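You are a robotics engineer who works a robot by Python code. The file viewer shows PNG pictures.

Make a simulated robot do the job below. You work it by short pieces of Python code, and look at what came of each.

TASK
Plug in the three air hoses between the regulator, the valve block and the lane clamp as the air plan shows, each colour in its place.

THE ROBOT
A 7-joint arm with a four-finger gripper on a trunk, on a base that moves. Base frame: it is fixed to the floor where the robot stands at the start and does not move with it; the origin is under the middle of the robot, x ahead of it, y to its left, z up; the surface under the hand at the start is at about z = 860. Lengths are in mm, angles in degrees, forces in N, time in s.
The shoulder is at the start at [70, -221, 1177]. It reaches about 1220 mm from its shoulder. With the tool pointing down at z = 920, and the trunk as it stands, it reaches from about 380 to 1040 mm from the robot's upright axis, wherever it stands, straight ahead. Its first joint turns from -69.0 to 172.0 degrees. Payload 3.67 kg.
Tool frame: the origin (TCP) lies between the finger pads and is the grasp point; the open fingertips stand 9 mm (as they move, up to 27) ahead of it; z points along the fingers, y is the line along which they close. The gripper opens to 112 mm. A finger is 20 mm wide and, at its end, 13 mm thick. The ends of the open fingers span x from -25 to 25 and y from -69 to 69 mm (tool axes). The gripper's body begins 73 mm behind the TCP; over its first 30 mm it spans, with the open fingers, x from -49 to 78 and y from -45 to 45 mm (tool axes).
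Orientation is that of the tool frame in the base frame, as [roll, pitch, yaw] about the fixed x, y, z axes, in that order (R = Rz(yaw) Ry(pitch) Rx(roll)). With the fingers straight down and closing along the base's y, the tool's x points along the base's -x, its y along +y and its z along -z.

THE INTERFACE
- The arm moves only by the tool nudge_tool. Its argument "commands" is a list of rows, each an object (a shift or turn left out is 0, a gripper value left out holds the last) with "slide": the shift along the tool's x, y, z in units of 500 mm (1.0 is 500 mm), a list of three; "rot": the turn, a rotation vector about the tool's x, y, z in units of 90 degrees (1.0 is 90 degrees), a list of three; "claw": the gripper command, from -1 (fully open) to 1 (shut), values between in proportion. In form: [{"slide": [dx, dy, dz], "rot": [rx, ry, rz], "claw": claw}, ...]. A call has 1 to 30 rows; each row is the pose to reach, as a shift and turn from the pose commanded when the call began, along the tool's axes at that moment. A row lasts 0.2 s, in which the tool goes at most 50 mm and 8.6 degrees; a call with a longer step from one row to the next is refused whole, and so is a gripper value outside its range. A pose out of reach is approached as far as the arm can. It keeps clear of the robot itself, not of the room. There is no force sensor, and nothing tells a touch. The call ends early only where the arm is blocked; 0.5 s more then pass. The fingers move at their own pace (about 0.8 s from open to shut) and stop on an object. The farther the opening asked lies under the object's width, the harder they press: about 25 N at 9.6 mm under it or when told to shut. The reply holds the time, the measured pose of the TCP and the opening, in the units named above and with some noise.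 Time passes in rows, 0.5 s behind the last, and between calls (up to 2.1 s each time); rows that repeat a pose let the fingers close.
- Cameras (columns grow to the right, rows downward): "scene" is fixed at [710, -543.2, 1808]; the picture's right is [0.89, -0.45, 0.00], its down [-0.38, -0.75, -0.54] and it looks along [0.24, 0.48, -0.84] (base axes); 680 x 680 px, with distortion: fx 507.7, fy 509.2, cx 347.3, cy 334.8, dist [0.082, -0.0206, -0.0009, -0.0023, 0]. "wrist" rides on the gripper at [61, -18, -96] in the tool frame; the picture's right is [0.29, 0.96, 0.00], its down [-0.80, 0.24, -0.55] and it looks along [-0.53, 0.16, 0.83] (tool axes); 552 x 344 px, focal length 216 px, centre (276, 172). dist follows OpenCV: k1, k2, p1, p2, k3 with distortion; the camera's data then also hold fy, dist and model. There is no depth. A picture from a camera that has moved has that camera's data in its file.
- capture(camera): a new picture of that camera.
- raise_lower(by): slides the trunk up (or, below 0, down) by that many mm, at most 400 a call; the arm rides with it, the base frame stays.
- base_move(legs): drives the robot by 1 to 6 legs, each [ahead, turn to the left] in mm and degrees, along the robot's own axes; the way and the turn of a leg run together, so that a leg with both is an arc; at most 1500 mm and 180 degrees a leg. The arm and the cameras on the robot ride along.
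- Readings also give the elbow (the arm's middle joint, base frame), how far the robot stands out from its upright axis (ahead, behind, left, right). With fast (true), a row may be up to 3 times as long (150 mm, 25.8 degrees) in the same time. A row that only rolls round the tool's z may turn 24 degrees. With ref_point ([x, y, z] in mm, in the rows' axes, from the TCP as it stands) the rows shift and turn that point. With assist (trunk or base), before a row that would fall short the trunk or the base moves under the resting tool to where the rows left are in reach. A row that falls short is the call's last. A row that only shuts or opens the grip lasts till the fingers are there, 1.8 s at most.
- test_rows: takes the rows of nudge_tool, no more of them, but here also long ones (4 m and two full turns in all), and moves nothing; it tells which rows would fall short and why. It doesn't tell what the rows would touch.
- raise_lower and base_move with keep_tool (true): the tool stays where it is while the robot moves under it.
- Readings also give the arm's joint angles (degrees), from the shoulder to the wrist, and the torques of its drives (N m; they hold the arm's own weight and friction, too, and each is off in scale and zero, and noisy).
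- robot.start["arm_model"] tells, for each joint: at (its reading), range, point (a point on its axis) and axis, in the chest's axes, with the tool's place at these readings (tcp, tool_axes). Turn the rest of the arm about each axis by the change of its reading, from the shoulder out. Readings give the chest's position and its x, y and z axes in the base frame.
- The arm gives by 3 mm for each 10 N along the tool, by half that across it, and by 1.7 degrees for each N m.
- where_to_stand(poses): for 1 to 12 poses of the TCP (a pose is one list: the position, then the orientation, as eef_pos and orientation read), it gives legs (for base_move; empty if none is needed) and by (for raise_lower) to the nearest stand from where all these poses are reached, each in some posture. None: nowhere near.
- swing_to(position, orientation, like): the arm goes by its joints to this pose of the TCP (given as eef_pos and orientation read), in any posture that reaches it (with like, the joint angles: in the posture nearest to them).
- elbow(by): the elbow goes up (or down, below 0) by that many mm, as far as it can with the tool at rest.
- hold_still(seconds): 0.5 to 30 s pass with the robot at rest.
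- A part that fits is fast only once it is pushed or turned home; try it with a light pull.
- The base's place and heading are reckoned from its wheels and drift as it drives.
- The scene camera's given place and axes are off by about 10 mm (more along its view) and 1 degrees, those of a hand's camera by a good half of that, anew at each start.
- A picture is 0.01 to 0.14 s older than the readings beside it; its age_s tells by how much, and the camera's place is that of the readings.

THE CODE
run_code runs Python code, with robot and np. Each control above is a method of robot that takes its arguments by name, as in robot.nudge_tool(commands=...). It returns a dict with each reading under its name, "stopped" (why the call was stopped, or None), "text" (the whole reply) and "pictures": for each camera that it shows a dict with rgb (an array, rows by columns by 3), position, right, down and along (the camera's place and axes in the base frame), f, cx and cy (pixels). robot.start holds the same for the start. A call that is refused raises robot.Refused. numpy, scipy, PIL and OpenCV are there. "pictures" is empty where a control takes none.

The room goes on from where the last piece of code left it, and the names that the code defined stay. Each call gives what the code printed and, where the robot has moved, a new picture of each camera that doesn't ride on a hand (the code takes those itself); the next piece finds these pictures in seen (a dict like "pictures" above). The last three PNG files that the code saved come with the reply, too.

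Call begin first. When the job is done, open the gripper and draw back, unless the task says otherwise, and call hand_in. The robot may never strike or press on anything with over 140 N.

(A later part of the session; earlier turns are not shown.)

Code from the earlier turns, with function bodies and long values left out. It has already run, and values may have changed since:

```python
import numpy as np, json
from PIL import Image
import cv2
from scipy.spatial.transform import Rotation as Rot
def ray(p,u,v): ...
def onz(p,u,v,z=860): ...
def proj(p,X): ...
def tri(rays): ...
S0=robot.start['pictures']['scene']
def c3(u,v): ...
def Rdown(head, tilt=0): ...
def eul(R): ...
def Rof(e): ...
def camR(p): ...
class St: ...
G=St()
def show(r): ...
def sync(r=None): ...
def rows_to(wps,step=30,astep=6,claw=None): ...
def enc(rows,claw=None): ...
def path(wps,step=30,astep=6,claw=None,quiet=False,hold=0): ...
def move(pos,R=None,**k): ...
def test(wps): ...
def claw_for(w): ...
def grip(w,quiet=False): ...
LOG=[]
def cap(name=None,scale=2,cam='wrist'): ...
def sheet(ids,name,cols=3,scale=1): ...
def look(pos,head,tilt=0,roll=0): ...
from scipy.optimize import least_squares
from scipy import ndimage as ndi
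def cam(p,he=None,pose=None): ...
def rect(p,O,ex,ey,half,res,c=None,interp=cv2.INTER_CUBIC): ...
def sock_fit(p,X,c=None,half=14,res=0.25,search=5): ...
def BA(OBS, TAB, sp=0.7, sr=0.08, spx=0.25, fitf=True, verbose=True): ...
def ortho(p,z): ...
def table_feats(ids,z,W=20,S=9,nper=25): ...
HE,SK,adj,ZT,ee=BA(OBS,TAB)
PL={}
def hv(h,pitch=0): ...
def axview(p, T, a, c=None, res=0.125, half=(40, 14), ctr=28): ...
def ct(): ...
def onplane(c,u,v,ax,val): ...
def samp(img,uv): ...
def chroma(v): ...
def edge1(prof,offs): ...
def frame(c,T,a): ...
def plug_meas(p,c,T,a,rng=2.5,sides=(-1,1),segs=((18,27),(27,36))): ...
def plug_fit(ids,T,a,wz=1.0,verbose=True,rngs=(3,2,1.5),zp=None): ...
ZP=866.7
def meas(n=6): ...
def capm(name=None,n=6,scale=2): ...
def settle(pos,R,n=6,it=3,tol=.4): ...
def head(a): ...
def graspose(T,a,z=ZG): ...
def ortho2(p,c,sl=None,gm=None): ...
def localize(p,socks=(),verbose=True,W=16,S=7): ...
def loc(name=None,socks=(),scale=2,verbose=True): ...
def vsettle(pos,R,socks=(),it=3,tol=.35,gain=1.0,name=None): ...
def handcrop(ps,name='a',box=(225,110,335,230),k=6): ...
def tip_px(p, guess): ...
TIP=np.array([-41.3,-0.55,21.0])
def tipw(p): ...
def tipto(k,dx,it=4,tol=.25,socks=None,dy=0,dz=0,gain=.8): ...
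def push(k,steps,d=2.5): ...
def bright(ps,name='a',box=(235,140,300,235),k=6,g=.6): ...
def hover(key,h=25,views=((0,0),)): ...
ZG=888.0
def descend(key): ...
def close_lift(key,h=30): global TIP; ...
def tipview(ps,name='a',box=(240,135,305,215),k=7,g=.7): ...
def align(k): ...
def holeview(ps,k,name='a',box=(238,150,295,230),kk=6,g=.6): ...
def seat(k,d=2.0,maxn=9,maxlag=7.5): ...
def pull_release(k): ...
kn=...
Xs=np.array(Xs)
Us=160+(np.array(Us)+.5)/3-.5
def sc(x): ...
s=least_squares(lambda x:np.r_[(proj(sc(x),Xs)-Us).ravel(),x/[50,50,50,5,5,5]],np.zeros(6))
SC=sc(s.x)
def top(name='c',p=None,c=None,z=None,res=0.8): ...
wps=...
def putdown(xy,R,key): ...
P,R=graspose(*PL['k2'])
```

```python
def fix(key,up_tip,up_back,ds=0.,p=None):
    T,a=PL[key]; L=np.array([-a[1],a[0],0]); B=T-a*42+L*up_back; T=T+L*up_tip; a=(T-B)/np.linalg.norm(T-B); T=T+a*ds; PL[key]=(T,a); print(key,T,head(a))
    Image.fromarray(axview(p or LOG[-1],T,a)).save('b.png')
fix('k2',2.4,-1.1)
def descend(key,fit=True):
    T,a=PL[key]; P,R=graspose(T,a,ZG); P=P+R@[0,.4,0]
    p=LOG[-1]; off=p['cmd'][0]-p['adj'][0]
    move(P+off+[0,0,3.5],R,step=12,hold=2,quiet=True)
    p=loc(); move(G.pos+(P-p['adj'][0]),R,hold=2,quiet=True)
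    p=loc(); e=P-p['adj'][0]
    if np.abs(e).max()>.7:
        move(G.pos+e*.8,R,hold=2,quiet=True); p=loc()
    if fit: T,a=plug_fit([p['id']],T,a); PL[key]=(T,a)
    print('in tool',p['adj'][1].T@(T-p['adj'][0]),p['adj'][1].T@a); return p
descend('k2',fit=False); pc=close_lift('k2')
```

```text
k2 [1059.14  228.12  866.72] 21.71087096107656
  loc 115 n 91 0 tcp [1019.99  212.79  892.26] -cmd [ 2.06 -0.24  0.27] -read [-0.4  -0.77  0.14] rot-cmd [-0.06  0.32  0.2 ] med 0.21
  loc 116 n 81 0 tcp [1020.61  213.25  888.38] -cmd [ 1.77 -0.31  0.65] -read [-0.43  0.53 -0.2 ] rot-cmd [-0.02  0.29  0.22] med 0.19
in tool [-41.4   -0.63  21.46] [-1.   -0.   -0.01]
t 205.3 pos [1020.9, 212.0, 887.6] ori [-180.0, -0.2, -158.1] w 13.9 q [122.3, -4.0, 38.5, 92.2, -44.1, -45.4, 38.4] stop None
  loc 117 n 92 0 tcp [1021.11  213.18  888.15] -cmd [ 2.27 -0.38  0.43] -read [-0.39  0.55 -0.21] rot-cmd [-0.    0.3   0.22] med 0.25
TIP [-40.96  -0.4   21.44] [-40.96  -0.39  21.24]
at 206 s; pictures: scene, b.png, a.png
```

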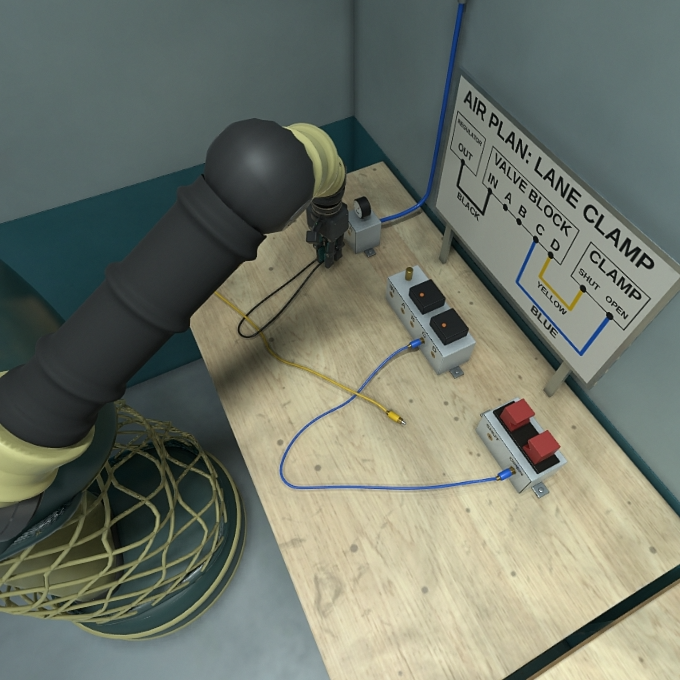

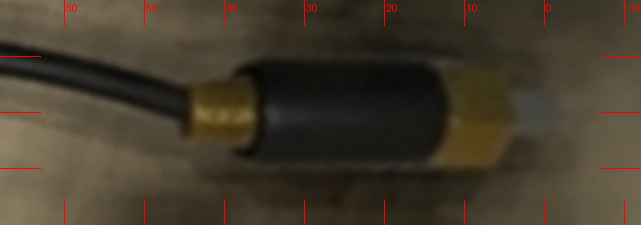

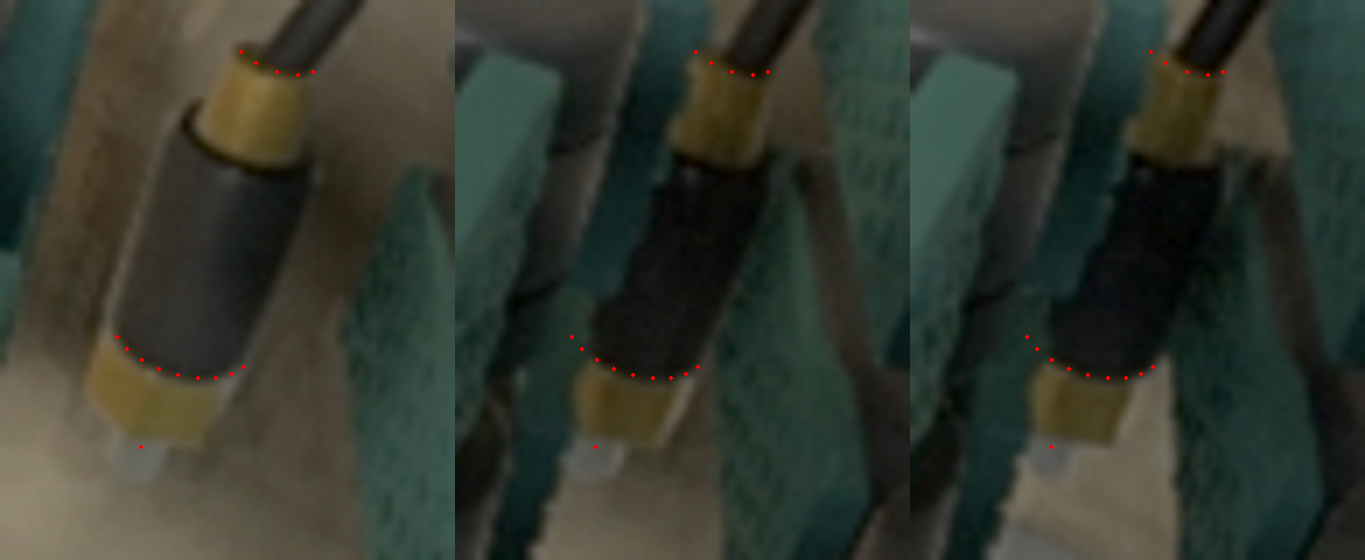

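```python
TIP[0]-=1.2
wps=[([985,110,970],Rdown(-10)),([910,-30,985],Rdown(-50)),([790,-100,975],Rdown(-85)),([775,-160,940],Rdown(-88)),([797,-196,912],Rdown(-83))]
test(wps)
path(wps,step=18,astep=5,hold=2)
pd=loc('b'); top()
```

```text
every row is in reach
t 213.7 pos [799.0, -194.8, 912.5] ori [-179.8, 0.0, 97.0] w 13.3 q [148.6, 7.3, -3.7, 137.2, -21.4, -12.0, 97.1] stop None
   err [2.  1.2 0.5] 0.2
  loc 119 n 106 0 tcp [ 799.39 -195.06  914.3 ] -cmd [2.39 0.94 2.3 ] -read [0.73 0.38 0.5 ] rot-cmd [0.05 0.27 0.01] med 0.17
at 214 s; pictures: scene, b.png, c.png
```

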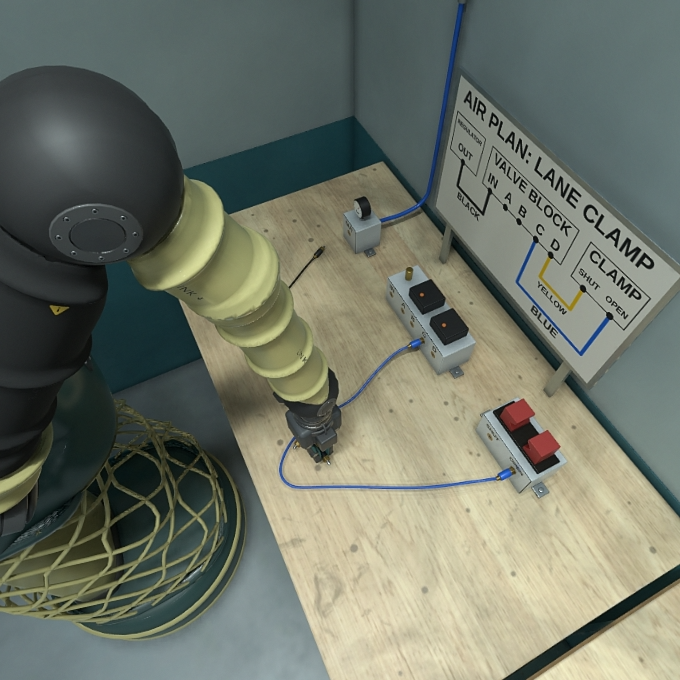

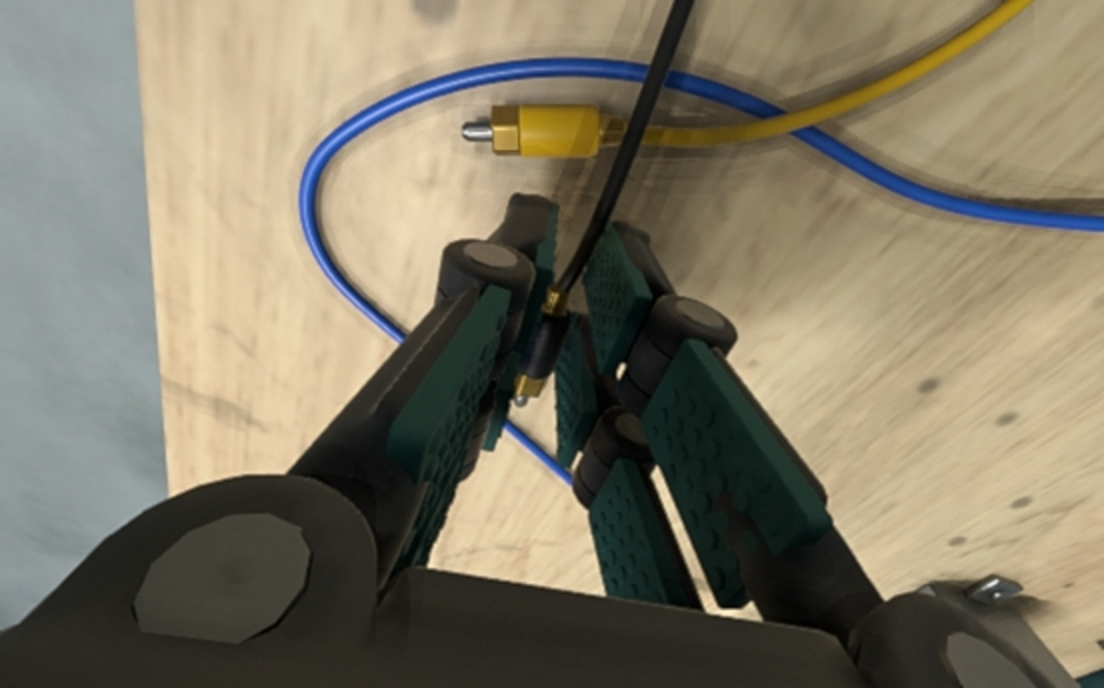

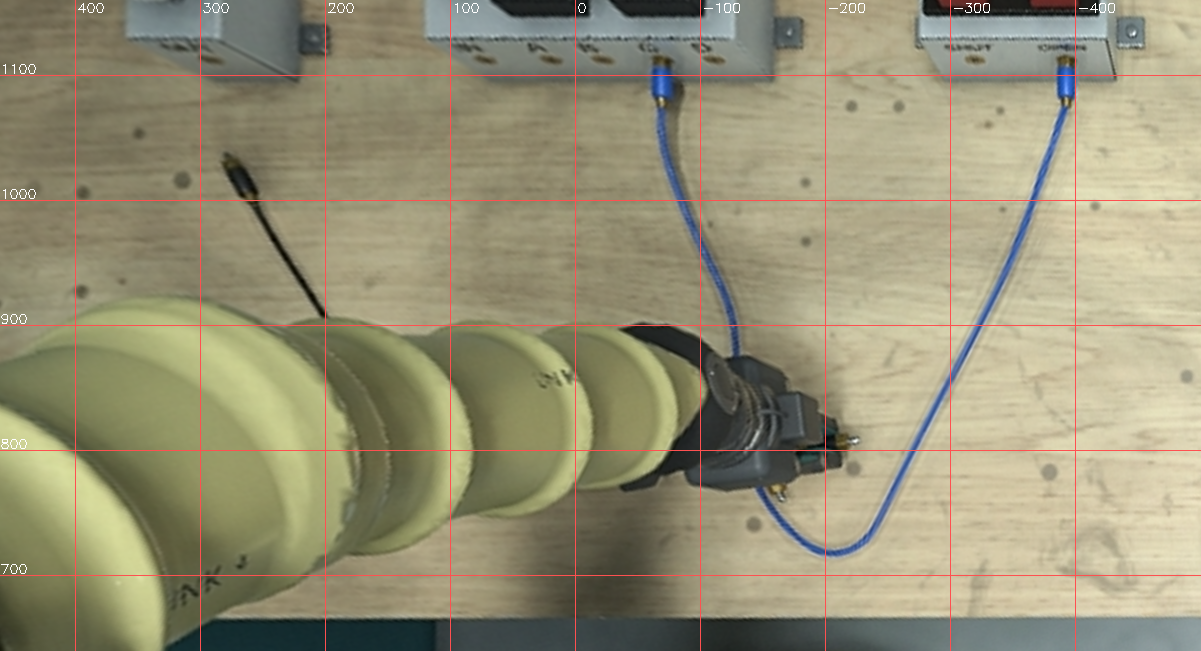

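```python
putdown((815,-208),Rdown(-80),'k2')
path([(G.pos+[0,0,80],G.R),([900,-420,1050],Rdown(-40))],quiet=True,hold=2)
top()
s=cap(cam='scene'); Image.fromarray(s['rgb']).crop((160,220,440,500)).resize((1120,1120),Image.BICUBIC).save('a.png')
```

```text
loc 120 n 73 0 tcp [ 814.25 -209.66  890.87] -cmd [ 1.64 -0.72  1.17] -read [ 0.11 -0.81  0.15] rot-cmd [ 0.   -0.    0.13] med 0.31
  loc 121 n 73 0 tcp [ 814.38 -209.09  888.66] -cmd [ 1.77 -0.15  1.23] -read [ 0.75  0.03 -0.72] rot-cmd [ 0.05 -0.03  0.1 ] med 0.29
t 216.7 pos [813.3, -209.2, 887.4] ori [-180.0, 0.0, 100.2] w 29.6 q [144.8, 8.3, -4.8, 134.9, -23.3, -10.2, 94.2] stop None
  loc 122 n 107 0 tcp [ 814.83 -209.53  913.69] -cmd [ 2.22 -0.59  1.26] -read [ 1.02 -0.52 -0.5 ] rot-cmd [0.   0.05 0.11] med 0.18
at 221 s; pictures: scene, b.png, c.png, a.png
```

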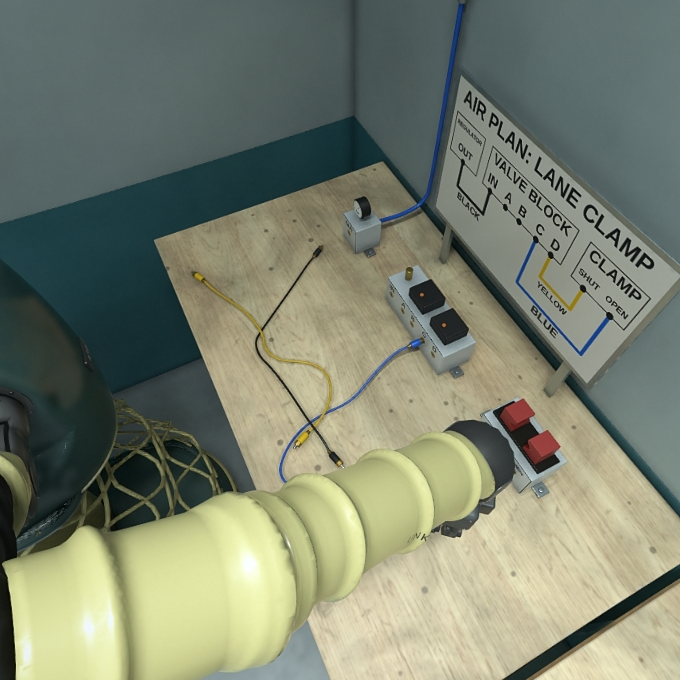

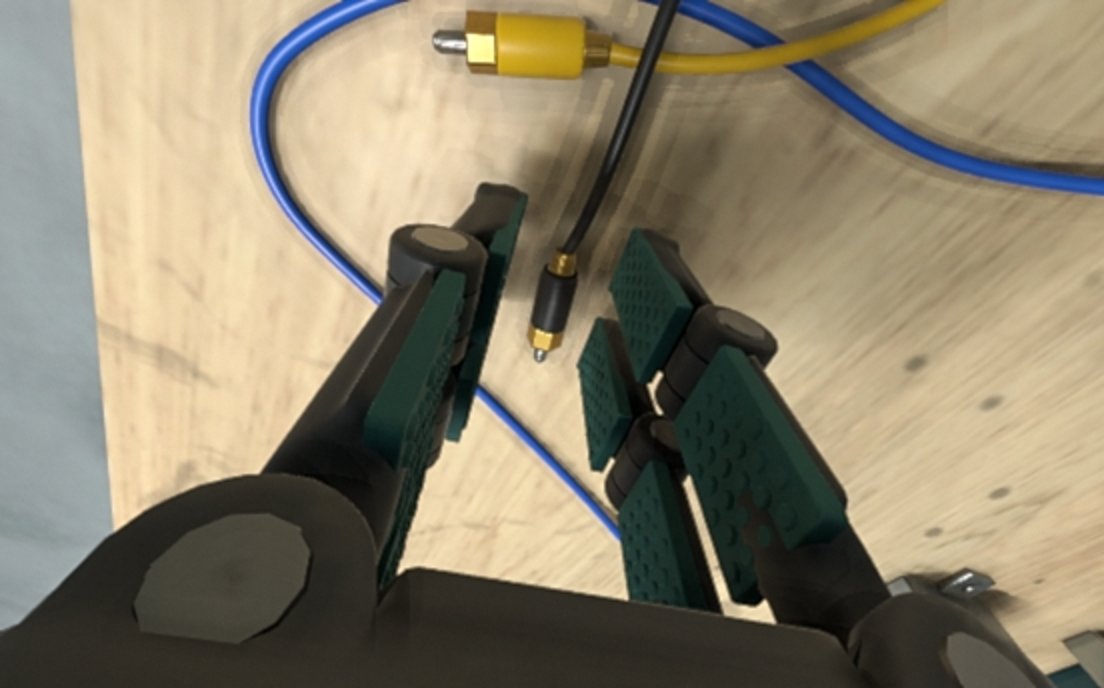

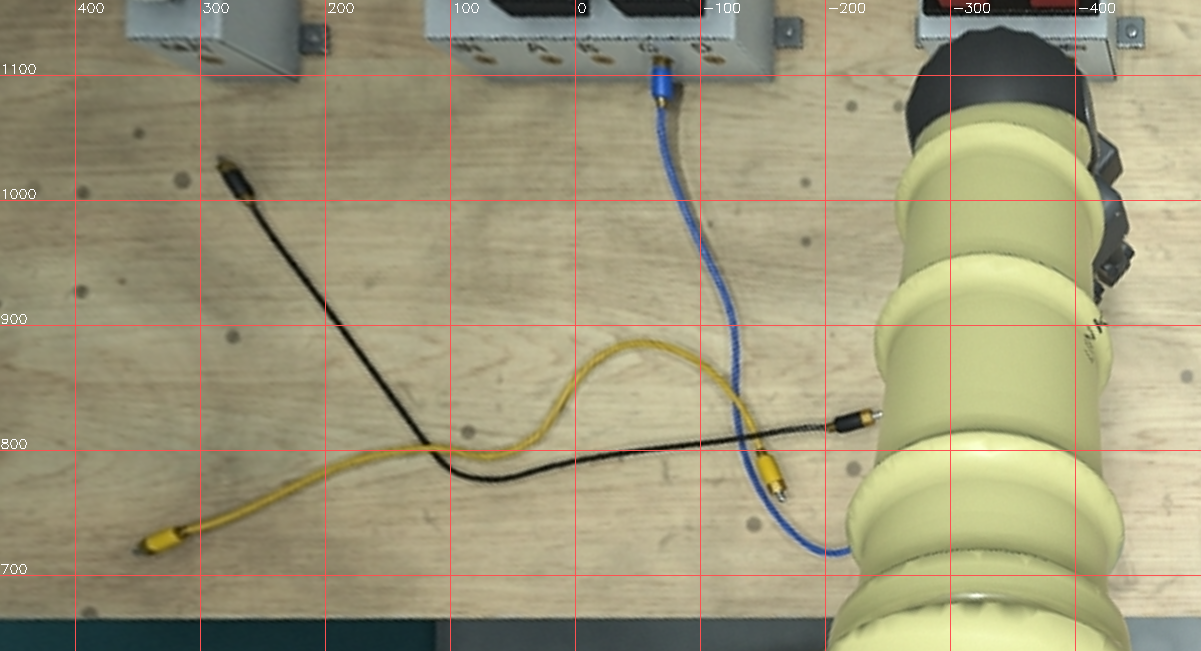

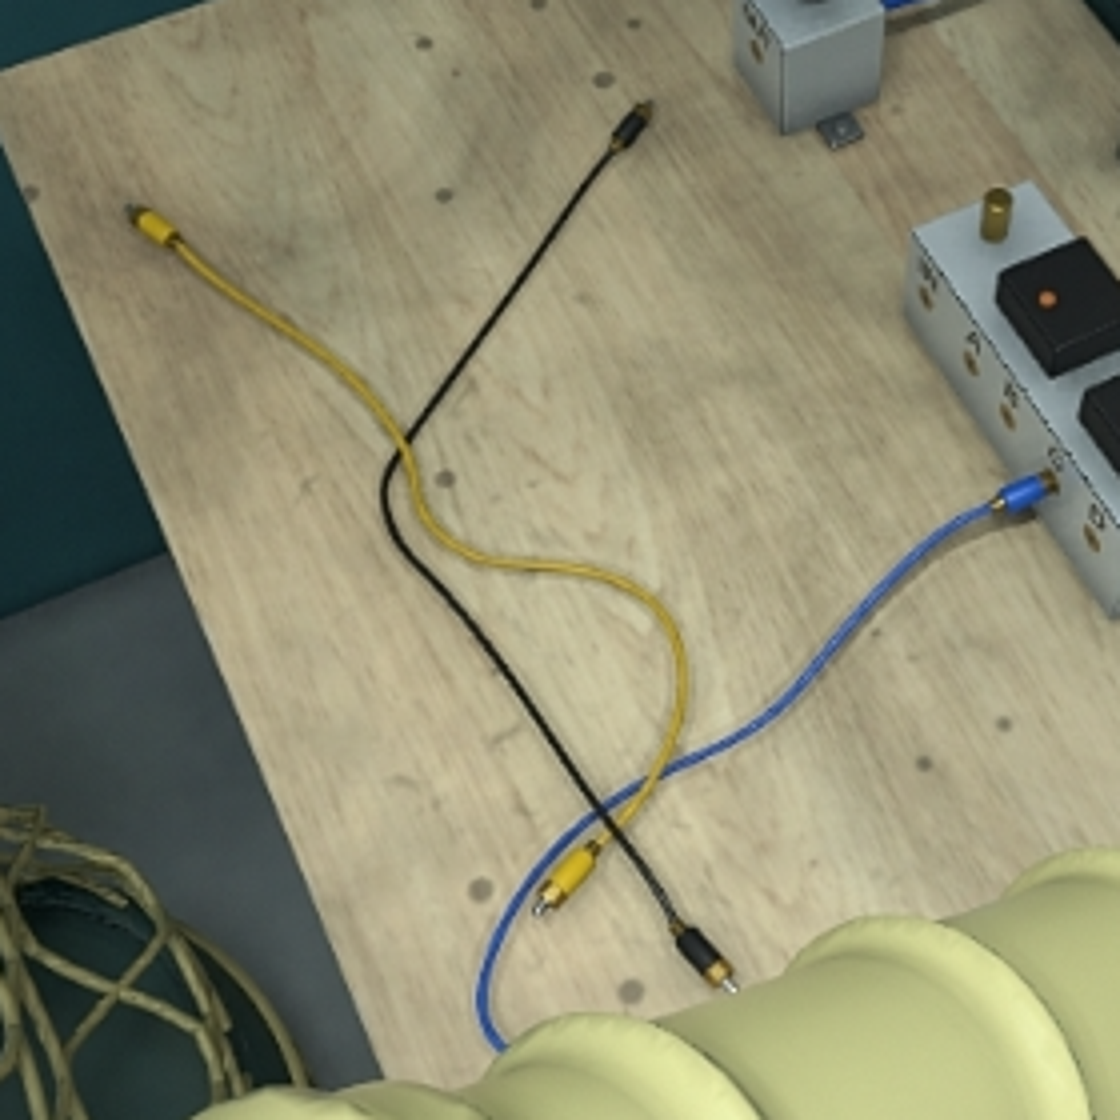

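```python
s1=cap(cam='scene'); G.last=robot.hold_still(seconds=6); s2=cap(cam='scene')
d=np.abs(ndi.gaussian_filter(s1['rgb'].astype(float)-s2['rgb'],(1,1,0))).max(2); print(d.max(),np.unravel_index(d.argmax(),d.shape))
top()
T=np.array([718,354,ZP]); PL['y1']=(T,hv(112))
P,R=graspose(*PL['y1'])
path([([900,-100,1040],Rdown(20)),([790,250,1000],Rdown(80)),(P+[0,0,70],R)],quiet=True)
move(P+[0,0,25],R,hold=2,quiet=True); p=loc('b'); show(G.last)
Image.fromarray(axview(p,*PL['y1'])).save('a.png')
```

```text
84.02058073073115 (np.int64(559), np.int64(7))
  loc 123 n 61 0 tcp [735.65 314.89 914.18] -cmd [ 2.29 -1.1   1.48] -read [-0.53  0.64 -0.64] rot-cmd [-0.12  0.44 -0.12] med 0.27
t 234.8 pos [736.3, 314.9, 913.0] ori [179.7, -0.2, -68.1] w 29.6 q [127.6, -9.8, 58.0, 116.3, -62.6, -43.9, -8.8] stop None
at 235 s; pictures: scene, c.png, b.png, a.png
```

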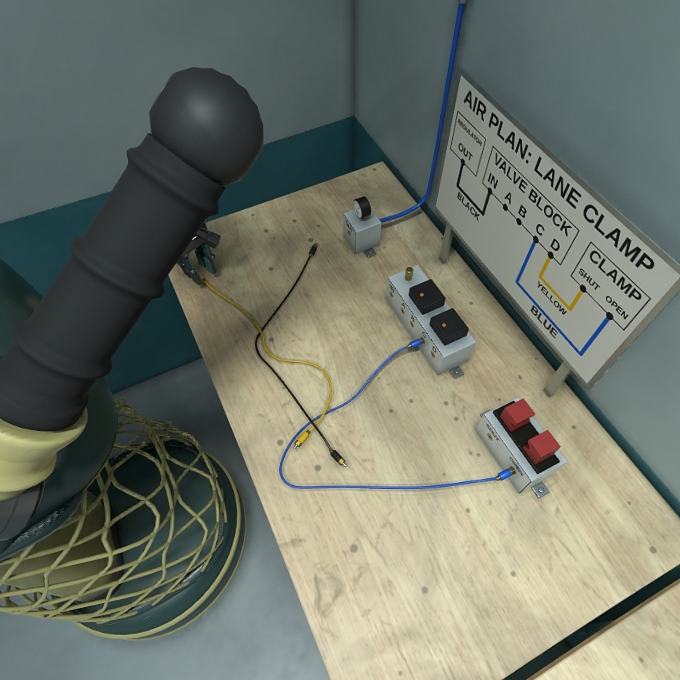

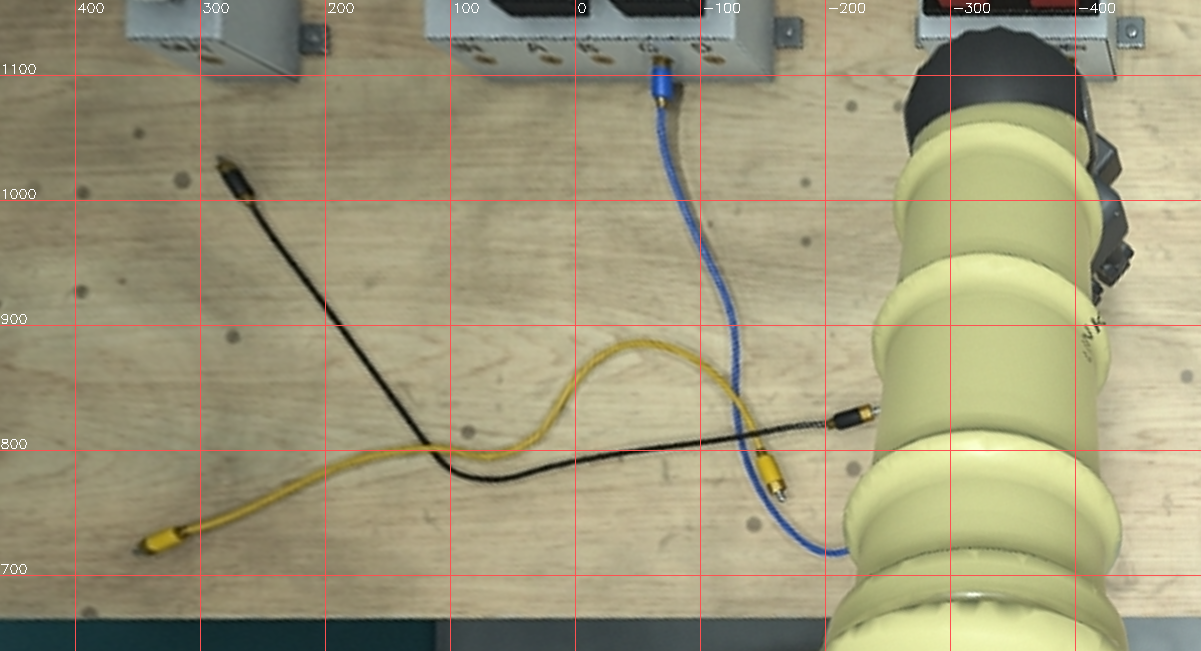

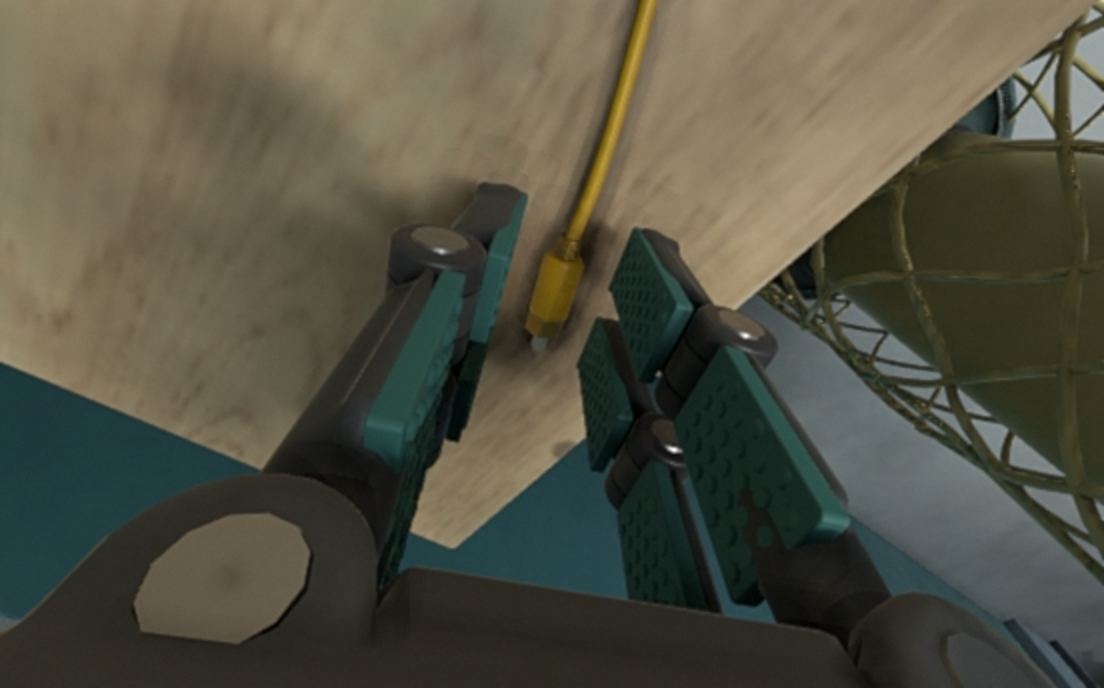

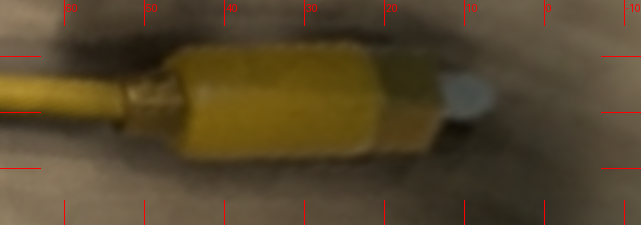

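```python
fix('y1',2.1,1.2,-7.6)
descend('y1',fit=False)
Image.fromarray(axview(LOG[-1],*PL['y1'])).save('b.png')
pc=close_lift('y1')
```

```text
y1 [719.05 346.23 866.7 ] 113.22757883213454
  loc 124 n 57 0 tcp [734.98 308.73 893.03] -cmd [ 2.42 -0.76  3.02] -read [0.93 1.46 0.76] rot-cmd [-0.18  0.46  0.21] med 0.47
  loc 125 n 54 0 tcp [733.77 309.47 888.08] -cmd [1.34 0.31 3.1 ] -read [ 0.14 -0.04  0.87] rot-cmd [-0.16  0.44  0.2 ] med 0.39
  loc 126 n 52 0 tcp [734.94 308.66 888.09] -cmd [1.64 0.37 3.17] -read [ 0.88  0.55 -0.32] rot-cmd [-0.16  0.4   0.21] med 0.42
in tool [-40.78  -0.53  21.4 ] [-1. -0.  0.]
t 238.0 pos [734.2, 308.8, 887.1] ori [179.6, 0.0, -66.6] w 13.6 q [126.5, -11.1, 55.6, 116.7, -64.8, -41.3, -8.9] stop None
  loc 127 n 56 0 tcp [735.01 308.41 888.11] -cmd [1.71 0.12 3.2 ] -read [ 0.82  0.41 -0.42] rot-cmd [-0.12  0.41  0.19] med 0.42
TIP [-41.02  -0.4   21.65] [-41.02  -0.55  21.45]
at 239 s; pictures: scene, b.png, a.png
```

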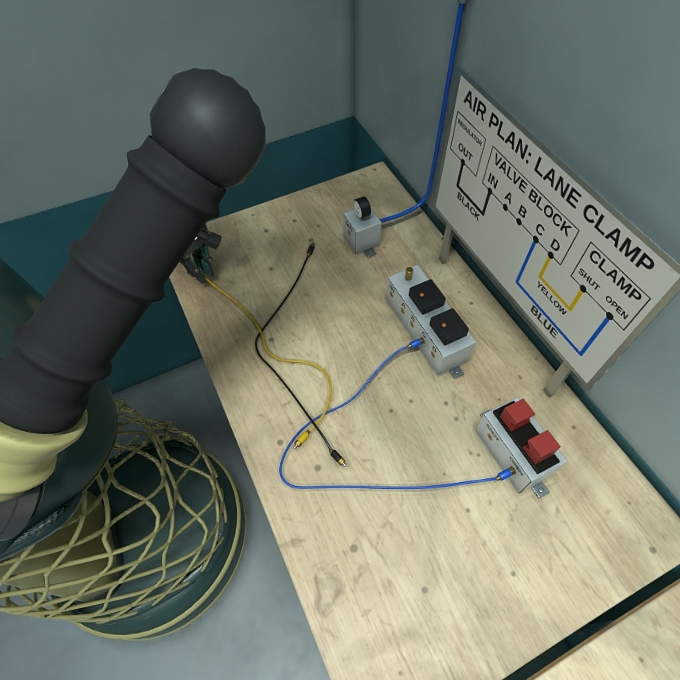

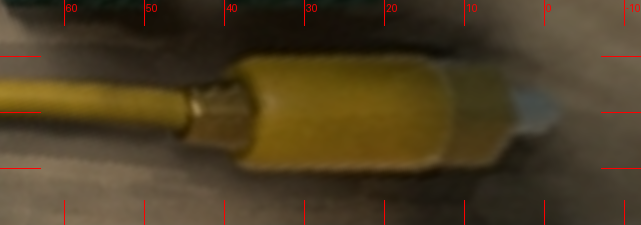

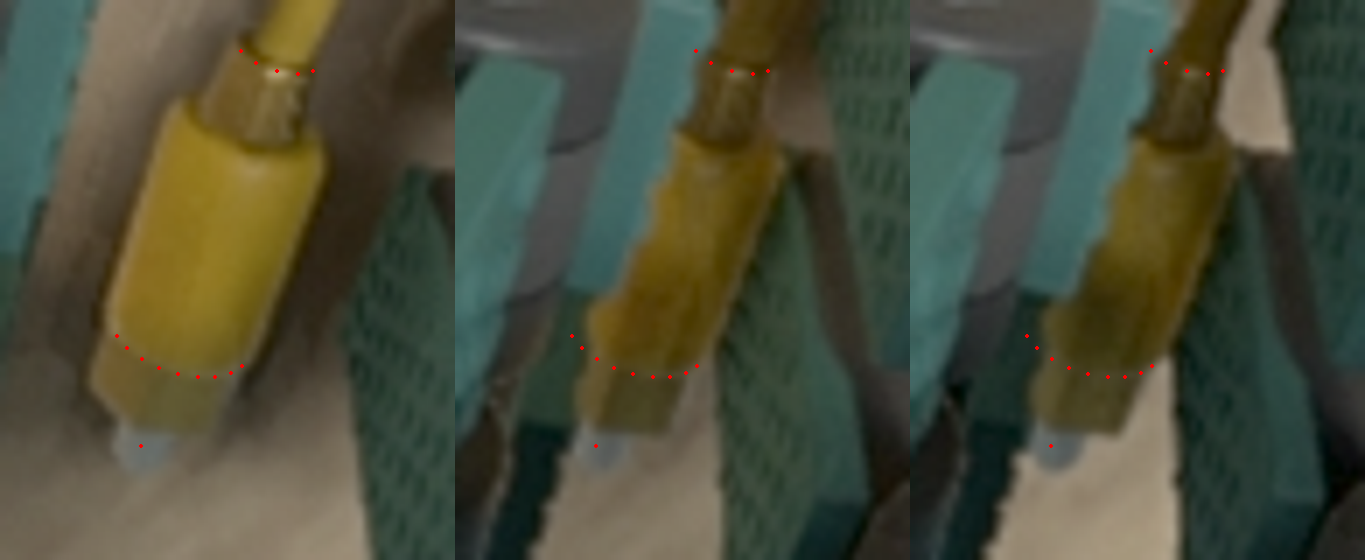

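```python
wps=[([830,260,985],Rdown(75)),([930,130,1000],Rdown(25)),([985,-20,990],Rdown(-15)),([990,-160,965],Rdown(-20)),([1000,-130,935],Rdown(0))]
path(wps,step=20,astep=5,hold=2)
pd=loc('b',socks=('D',)); tipview([pc,pd])
```

```text
t 248.3 pos [1003.2, -130.2, 934.8] ori [179.9, -0.3, 180.0] w 13.8 q [136.9, 19.1, 17.6, 110.1, -43.7, -38.8, 37.2] stop None
   err [ 3.2 -0.2 -0.2] 0.32
  loc 129 n 278 1 tcp [1003.85 -130.61  934.96] -cmd [ 3.85 -0.61 -0.04] -read [ 0.38 -1.46  0.39] rot-cmd [0.13 0.32 0.06] med 0.14
at 248 s; pictures: scene, b.png, a.png
```

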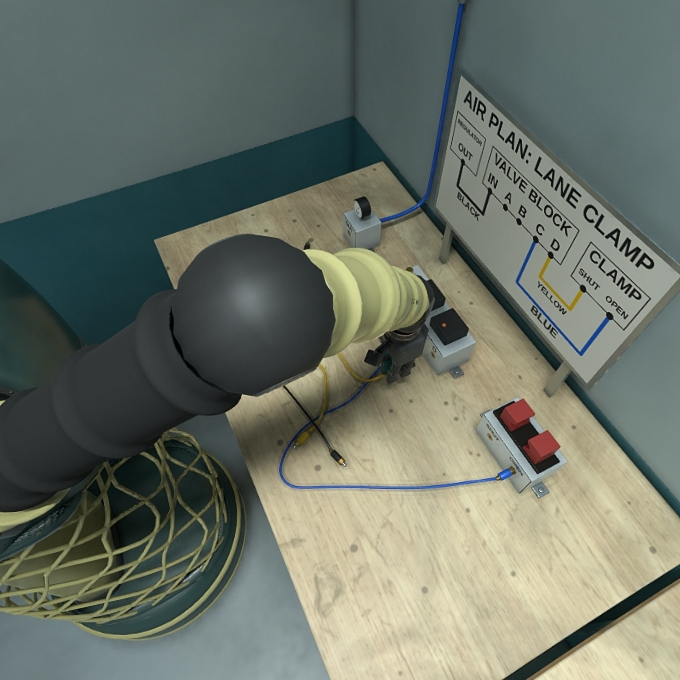

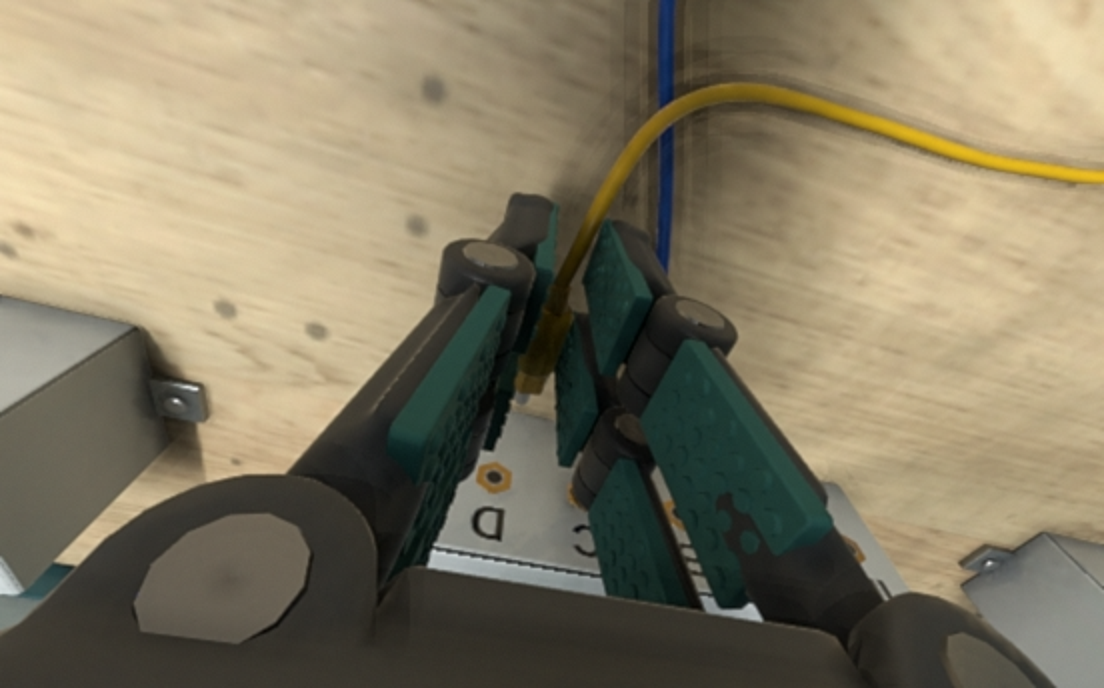

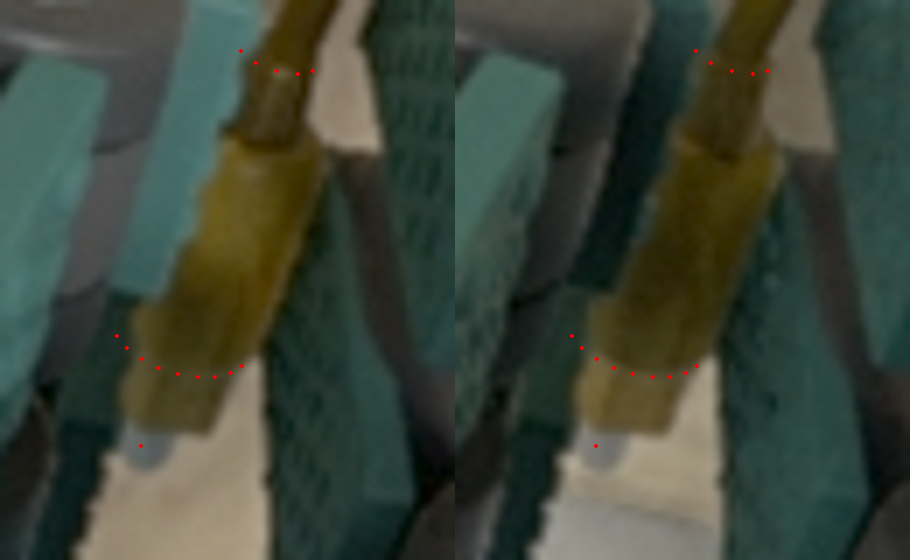

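```python
TIP=TIP+[0,.2,.3]
def align(k):
    p1=tipto(k,-15,it=1,socks=())
    p2=tipto(k,-3.5,socks=(),it=2,tol=.45,gain=.6)
    G.off=np.mean([q['adj'][0][0]-q['cmd'][0][0] for q in LOG[p1['id']:]]); print('free offset',G.off)
    return p2
def seat(k,d=2.0,maxn=13,maxlag=7.5):
    ps=[];last=tipw(LOG[-1])[0]
    for n in range(maxn):
        p=push(k,1,d)[0]; ps.append(p); x=tipw(p)[0]
        lag=G.pos[0]+G.off-p['adj'][0][0]
        if (x-SK[k][0]>7.3 and x-last<.4 and lag>5.5) or lag>maxlag: break
        last=x
    return ps
def pull_release(k,w=30):
    p=LOG[-1]; x0=tipw(p)[0]; lag=G.pos[0]+G.off-p['adj'][0][0]
    ps=push(k,1,d=-lag); ps+=push(k,1,d=-2.5)
    moved=tipw(ps[-1])[0]-x0; print('moved under pull',moved)
    move(G.pos+[2.5,0,0],quiet=True)
    if moved<-.6: raise RuntimeError('not fast')
    grip(w); ps.append(loc())
    move(G.pos+[-3,0,60],step=15,quiet=True)
    move(G.pos+[-20,0,0],quiet=True,hold=1)
    p=loc('b'); holeview(ps,k)
p2=align('D')
ps=seat('D')
holeview([p2,ps[1],ps[3],ps[-1]],'D')
```

```text
loc 130 n 211 0 tcp [1037.68 -128.45  927.98] -cmd [ 2.01 -0.03  1.24] -read [0.92 0.12 0.07] rot-cmd [ 0.16  0.35 -0.05] med 0.17
   tip err [ 1.85 -0.5  -1.26]
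  loc 131 n 209 0 tcp [1039.2  -129.2   926.56] -cmd [ 2.05 -0.37  0.83] -read [-0.25  0.87 -0.76] rot-cmd [ 0.17  0.34 -0.04] med 0.16
   tip err [0.33 0.23 0.15]
  loc 132 n 184 0 tcp [1051.43 -129.24  925.84] -cmd [ 2.45 -0.65 -0.04] -read [0.49 0.11 0.67] rot-cmd [ 0.14  0.33 -0.03] med 0.19
   tip err [-0.4   0.28  0.86]
  loc 133 n 183 0 tcp [1051.41 -129.25  925.94] -cmd [ 2.67 -0.82 -0.46] -read [0.47 0.2  0.77] rot-cmd [ 0.15  0.31 -0.03] med 0.16
   tip err [-0.39  0.29  0.75]
  loc 134 n 185 0 tcp [1050.69 -129.13  926.73] -cmd [ 2.18 -0.87 -0.12] -read [-0.43  0.17  0.99] rot-cmd [ 0.15  0.29 -0.04] med 0.19
   tip err [ 0.32  0.17 -0.05]
free offset 2.3391749115451717
  tip-socket [-2.14  0.02  0.34] tcp-cmd [ 1.91 -0.71  0.24] rot [ 0.17  0.4  -0.02] tq [44.43, -4.98, 8.44, -10.36, -0.25, 0.25, 0.27] 13.8
  tip-socket [-0.56 -0.29 -0.06] tcp-cmd [ 1.49 -0.93 -0.15] rot [ 0.13  0.41 -0.1 ] tq [45.45, -5.51, 9.43, -10.67, 0.02, 0.92, 0.16] 13.8
  tip-socket [ 1.12 -0.33  0.1 ] tcp-cmd [ 1.22 -1.02  0.09] rot [ 0.13  0.52 -0.04] tq [45.29, -4.7, 9.7, -13.09, -0.34, 0.93, 0.2] 13.8
  tip-socket [ 2.38 -0.32  0.03] tcp-cmd [ 0.48 -0.92  0.02] rot [ 0.09  0.51 -0.15] tq [45.59, -4.52, 11.54, -15.02, -0.44, 1.66, 0.2] 13.8
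  tip-socket [ 3.43 -0.31 -0.02] tcp-cmd [-0.41 -0.86  0.07] rot [ 0.06  0.67 -0.2 ] tq [46.93, -4.96, 10.47, -16.58, -0.79, 2.95, 0.02] 13.8
  tip-socket [ 4.17 -0.32  0.01] tcp-cmd [-1.62 -0.79  0.2 ] rot [ 0.02  0.8  -0.29] tq [47.68, -5.91, 11.36, -17.7, -0.83, 3.12, -0.05] 13.8
  tip-socket [ 7.21 -0.29  0.01] tcp-cmd [-0.57 -0.76  0.21] rot [ 0.02  0.81 -0.29] tq [46.92, -5.61, 11.13, -15.25, -0.67, 2.49, -0.1] 13.8
  tip-socket [ 8.44 -0.28  0.02] tcp-cmd [-1.32 -0.75  0.25] rot [-0.01  0.86 -0.27] tq [48.45, -5.37, 12.35, -17.84, -1.16, 2.9, 0.11] 13.8
  tip-socket [ 8.41 -0.23  0.03] tcp-cmd [-3.29 -0.73  0.38] rot [-0.05  1.02 -0.21] tq [49.02, -6.08, 12.12, -20.94, -1.61, 4.29, 0.23] 13.8
at 259 s; pictures: scene, a.png
```

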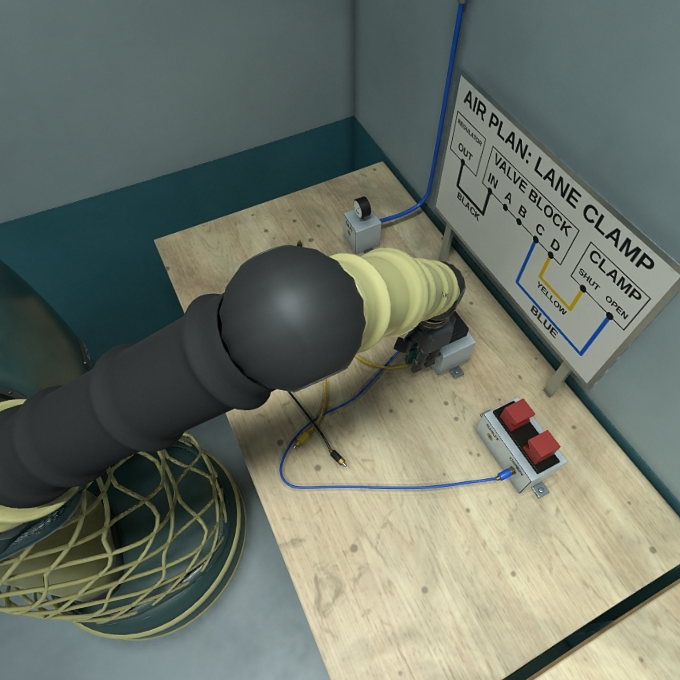

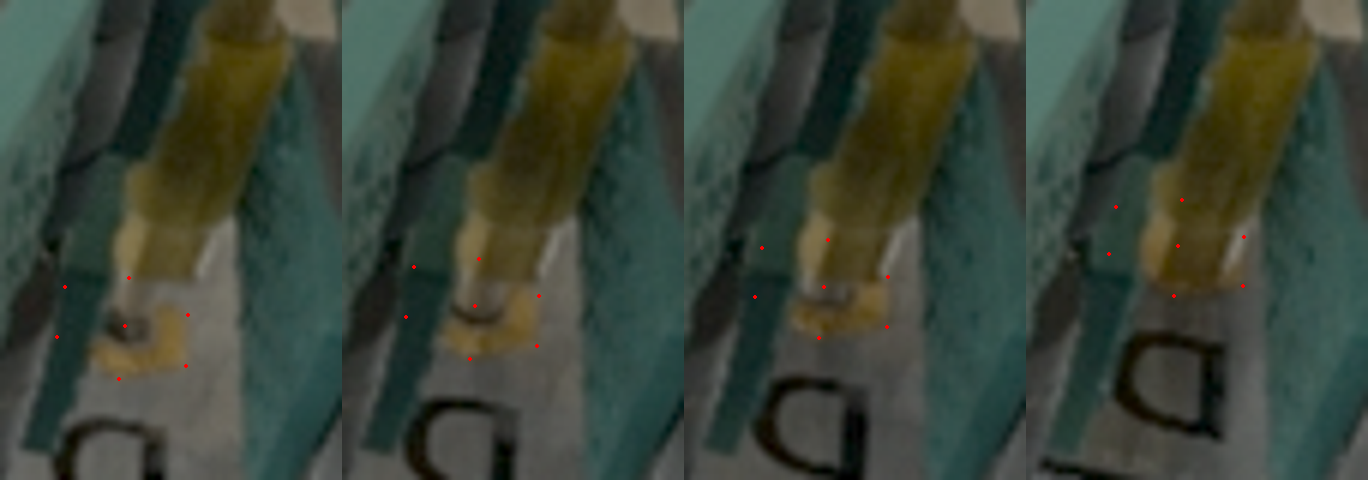

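```python
pull_release('D',25)
path([([950,-400,1050],Rdown(-30))],quiet=True,hold=1)
top()
```

```text
tip-socket [ 8.45 -0.21  0.01] tcp-cmd [ 2.24 -0.79  0.12] rot [ 0.02  0.68 -0.15] tq [47.4, -5.82, 10.94, -12.88, -0.11, 1.13, 0.06] 13.8
  tip-socket [ 8.39 -0.17  0.1 ] tcp-cmd [ 4.5  -0.73 -0.13] rot [ 0.08  0.22 -0.2 ] tq [44.48, -5.41, 9.76, -8.64, 0.45, -0.21, -0.01] 13.8
moved under pull -0.028467401119314673
t 260.9 pos [1063.4, -126.4, 926.0] ori [180.0, -0.6, 179.9] w 24.9 q [131.7, 18.6, 19.9, 100.6, -41.6, -43.1, 33.5] stop None
  loc 146 n 151 0 tcp [1063.96 -128.2   926.57] -cmd [ 3.08  0.06 -0.28] -read [-0.53  1.62  0.33] rot-cmd [ 0.09  0.53 -0.12] med 0.17
  loc 147 n 309 0 tcp [1042.83 -127.96  986.18] -cmd [ 4.95  0.29 -0.67] -read [1.   0.5  0.71] rot-cmd [ 0.1   0.47 -0.11] med 0.14
at 266 s; pictures: scene, b.png, a.png, c.png
```

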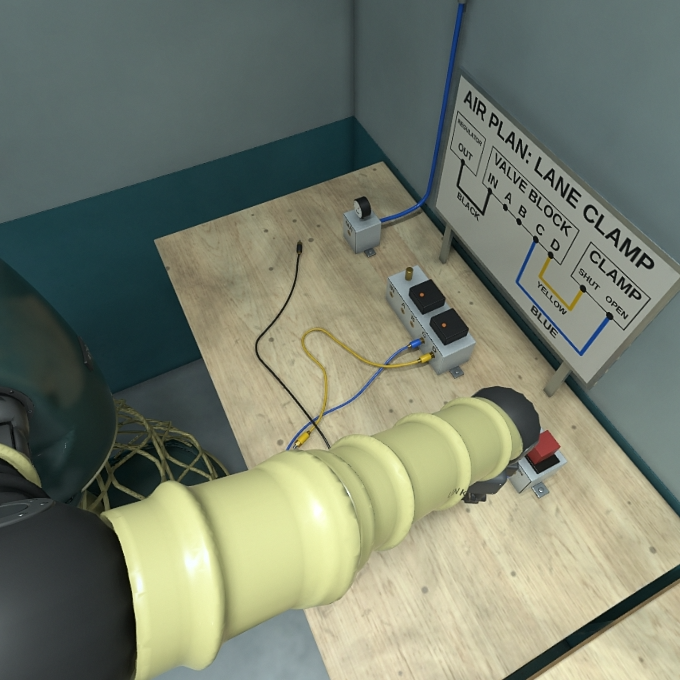

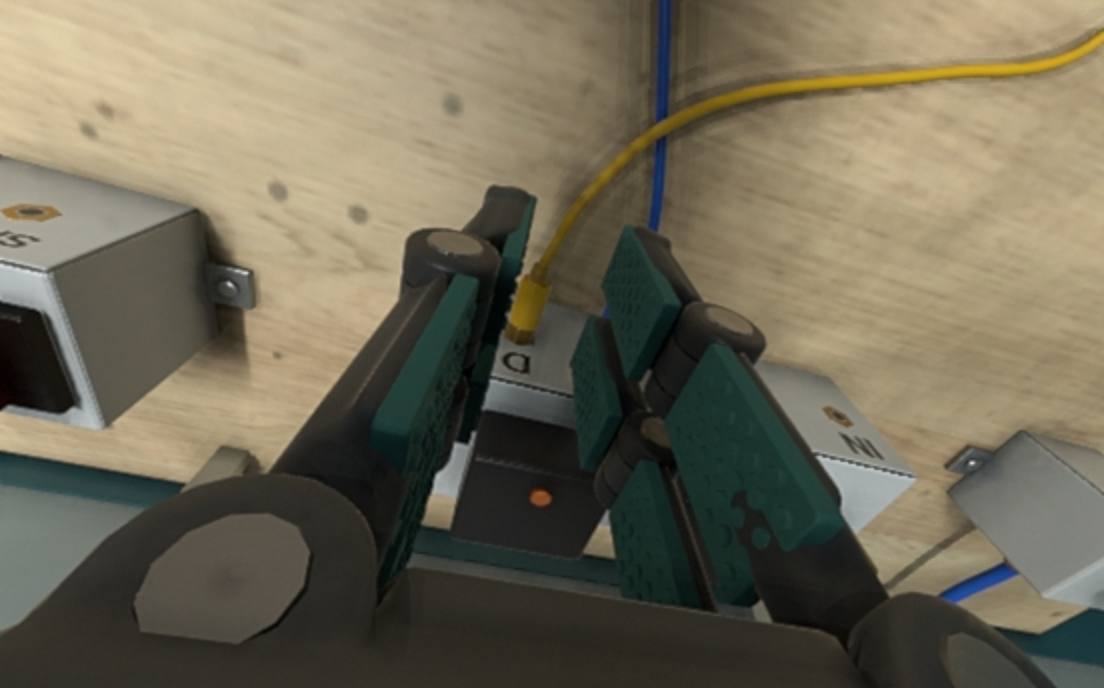

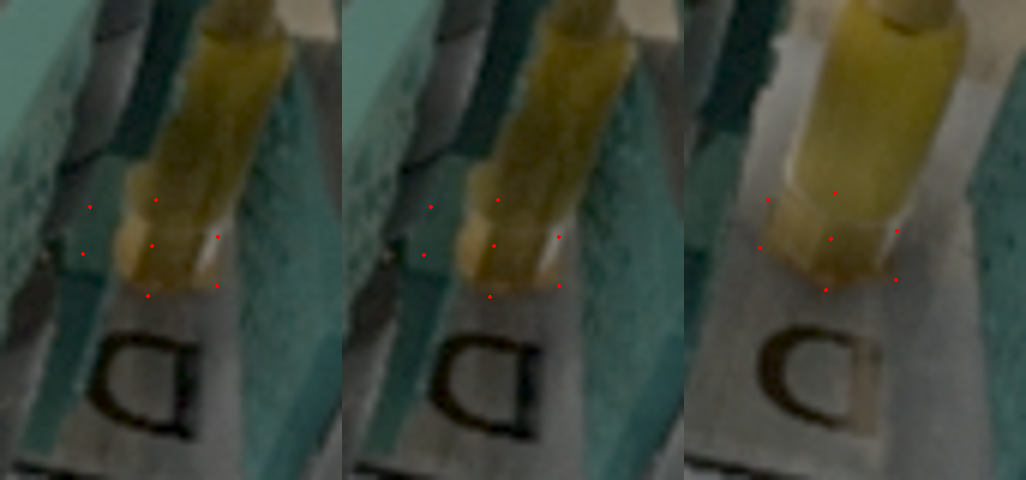

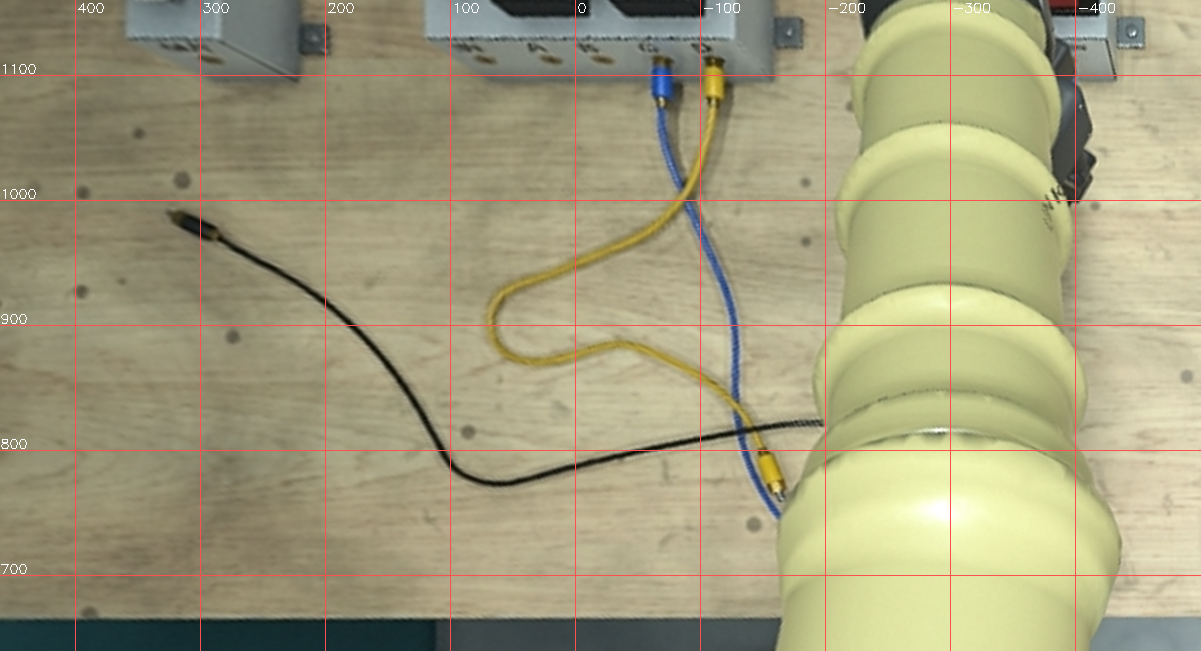

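```python
grip(32,quiet=True)
s=seen['scene']
PL['k2']=(np.array([834,-243,ZP]),hv(-72))
P,R=graspose(*PL['k2'])
path([(P+[0,0,80],R),(P+[0,0,25],R)],quiet=True,hold=2); p=loc('b'); show(G.last)
Image.fromarray(axview(p,*PL['k2'])).save('a.png')
```

```text
loc 148 n 103 0 tcp [ 822.67 -204.7   914.78] -cmd [ 1.34 -0.69  2.08] -read [ 1.5  -0.11  0.23] rot-cmd [0.02 0.36 0.13] med 0.18
t 270.0 pos [822.4, -203.5, 913.6] ori [-179.6, 0.0, 108.1] w 31.5 q [148.0, 9.3, -3.4, 134.1, -24.5, -14.9, 88.0] stop None
at 270 s; pictures: scene, b.png, a.png
```

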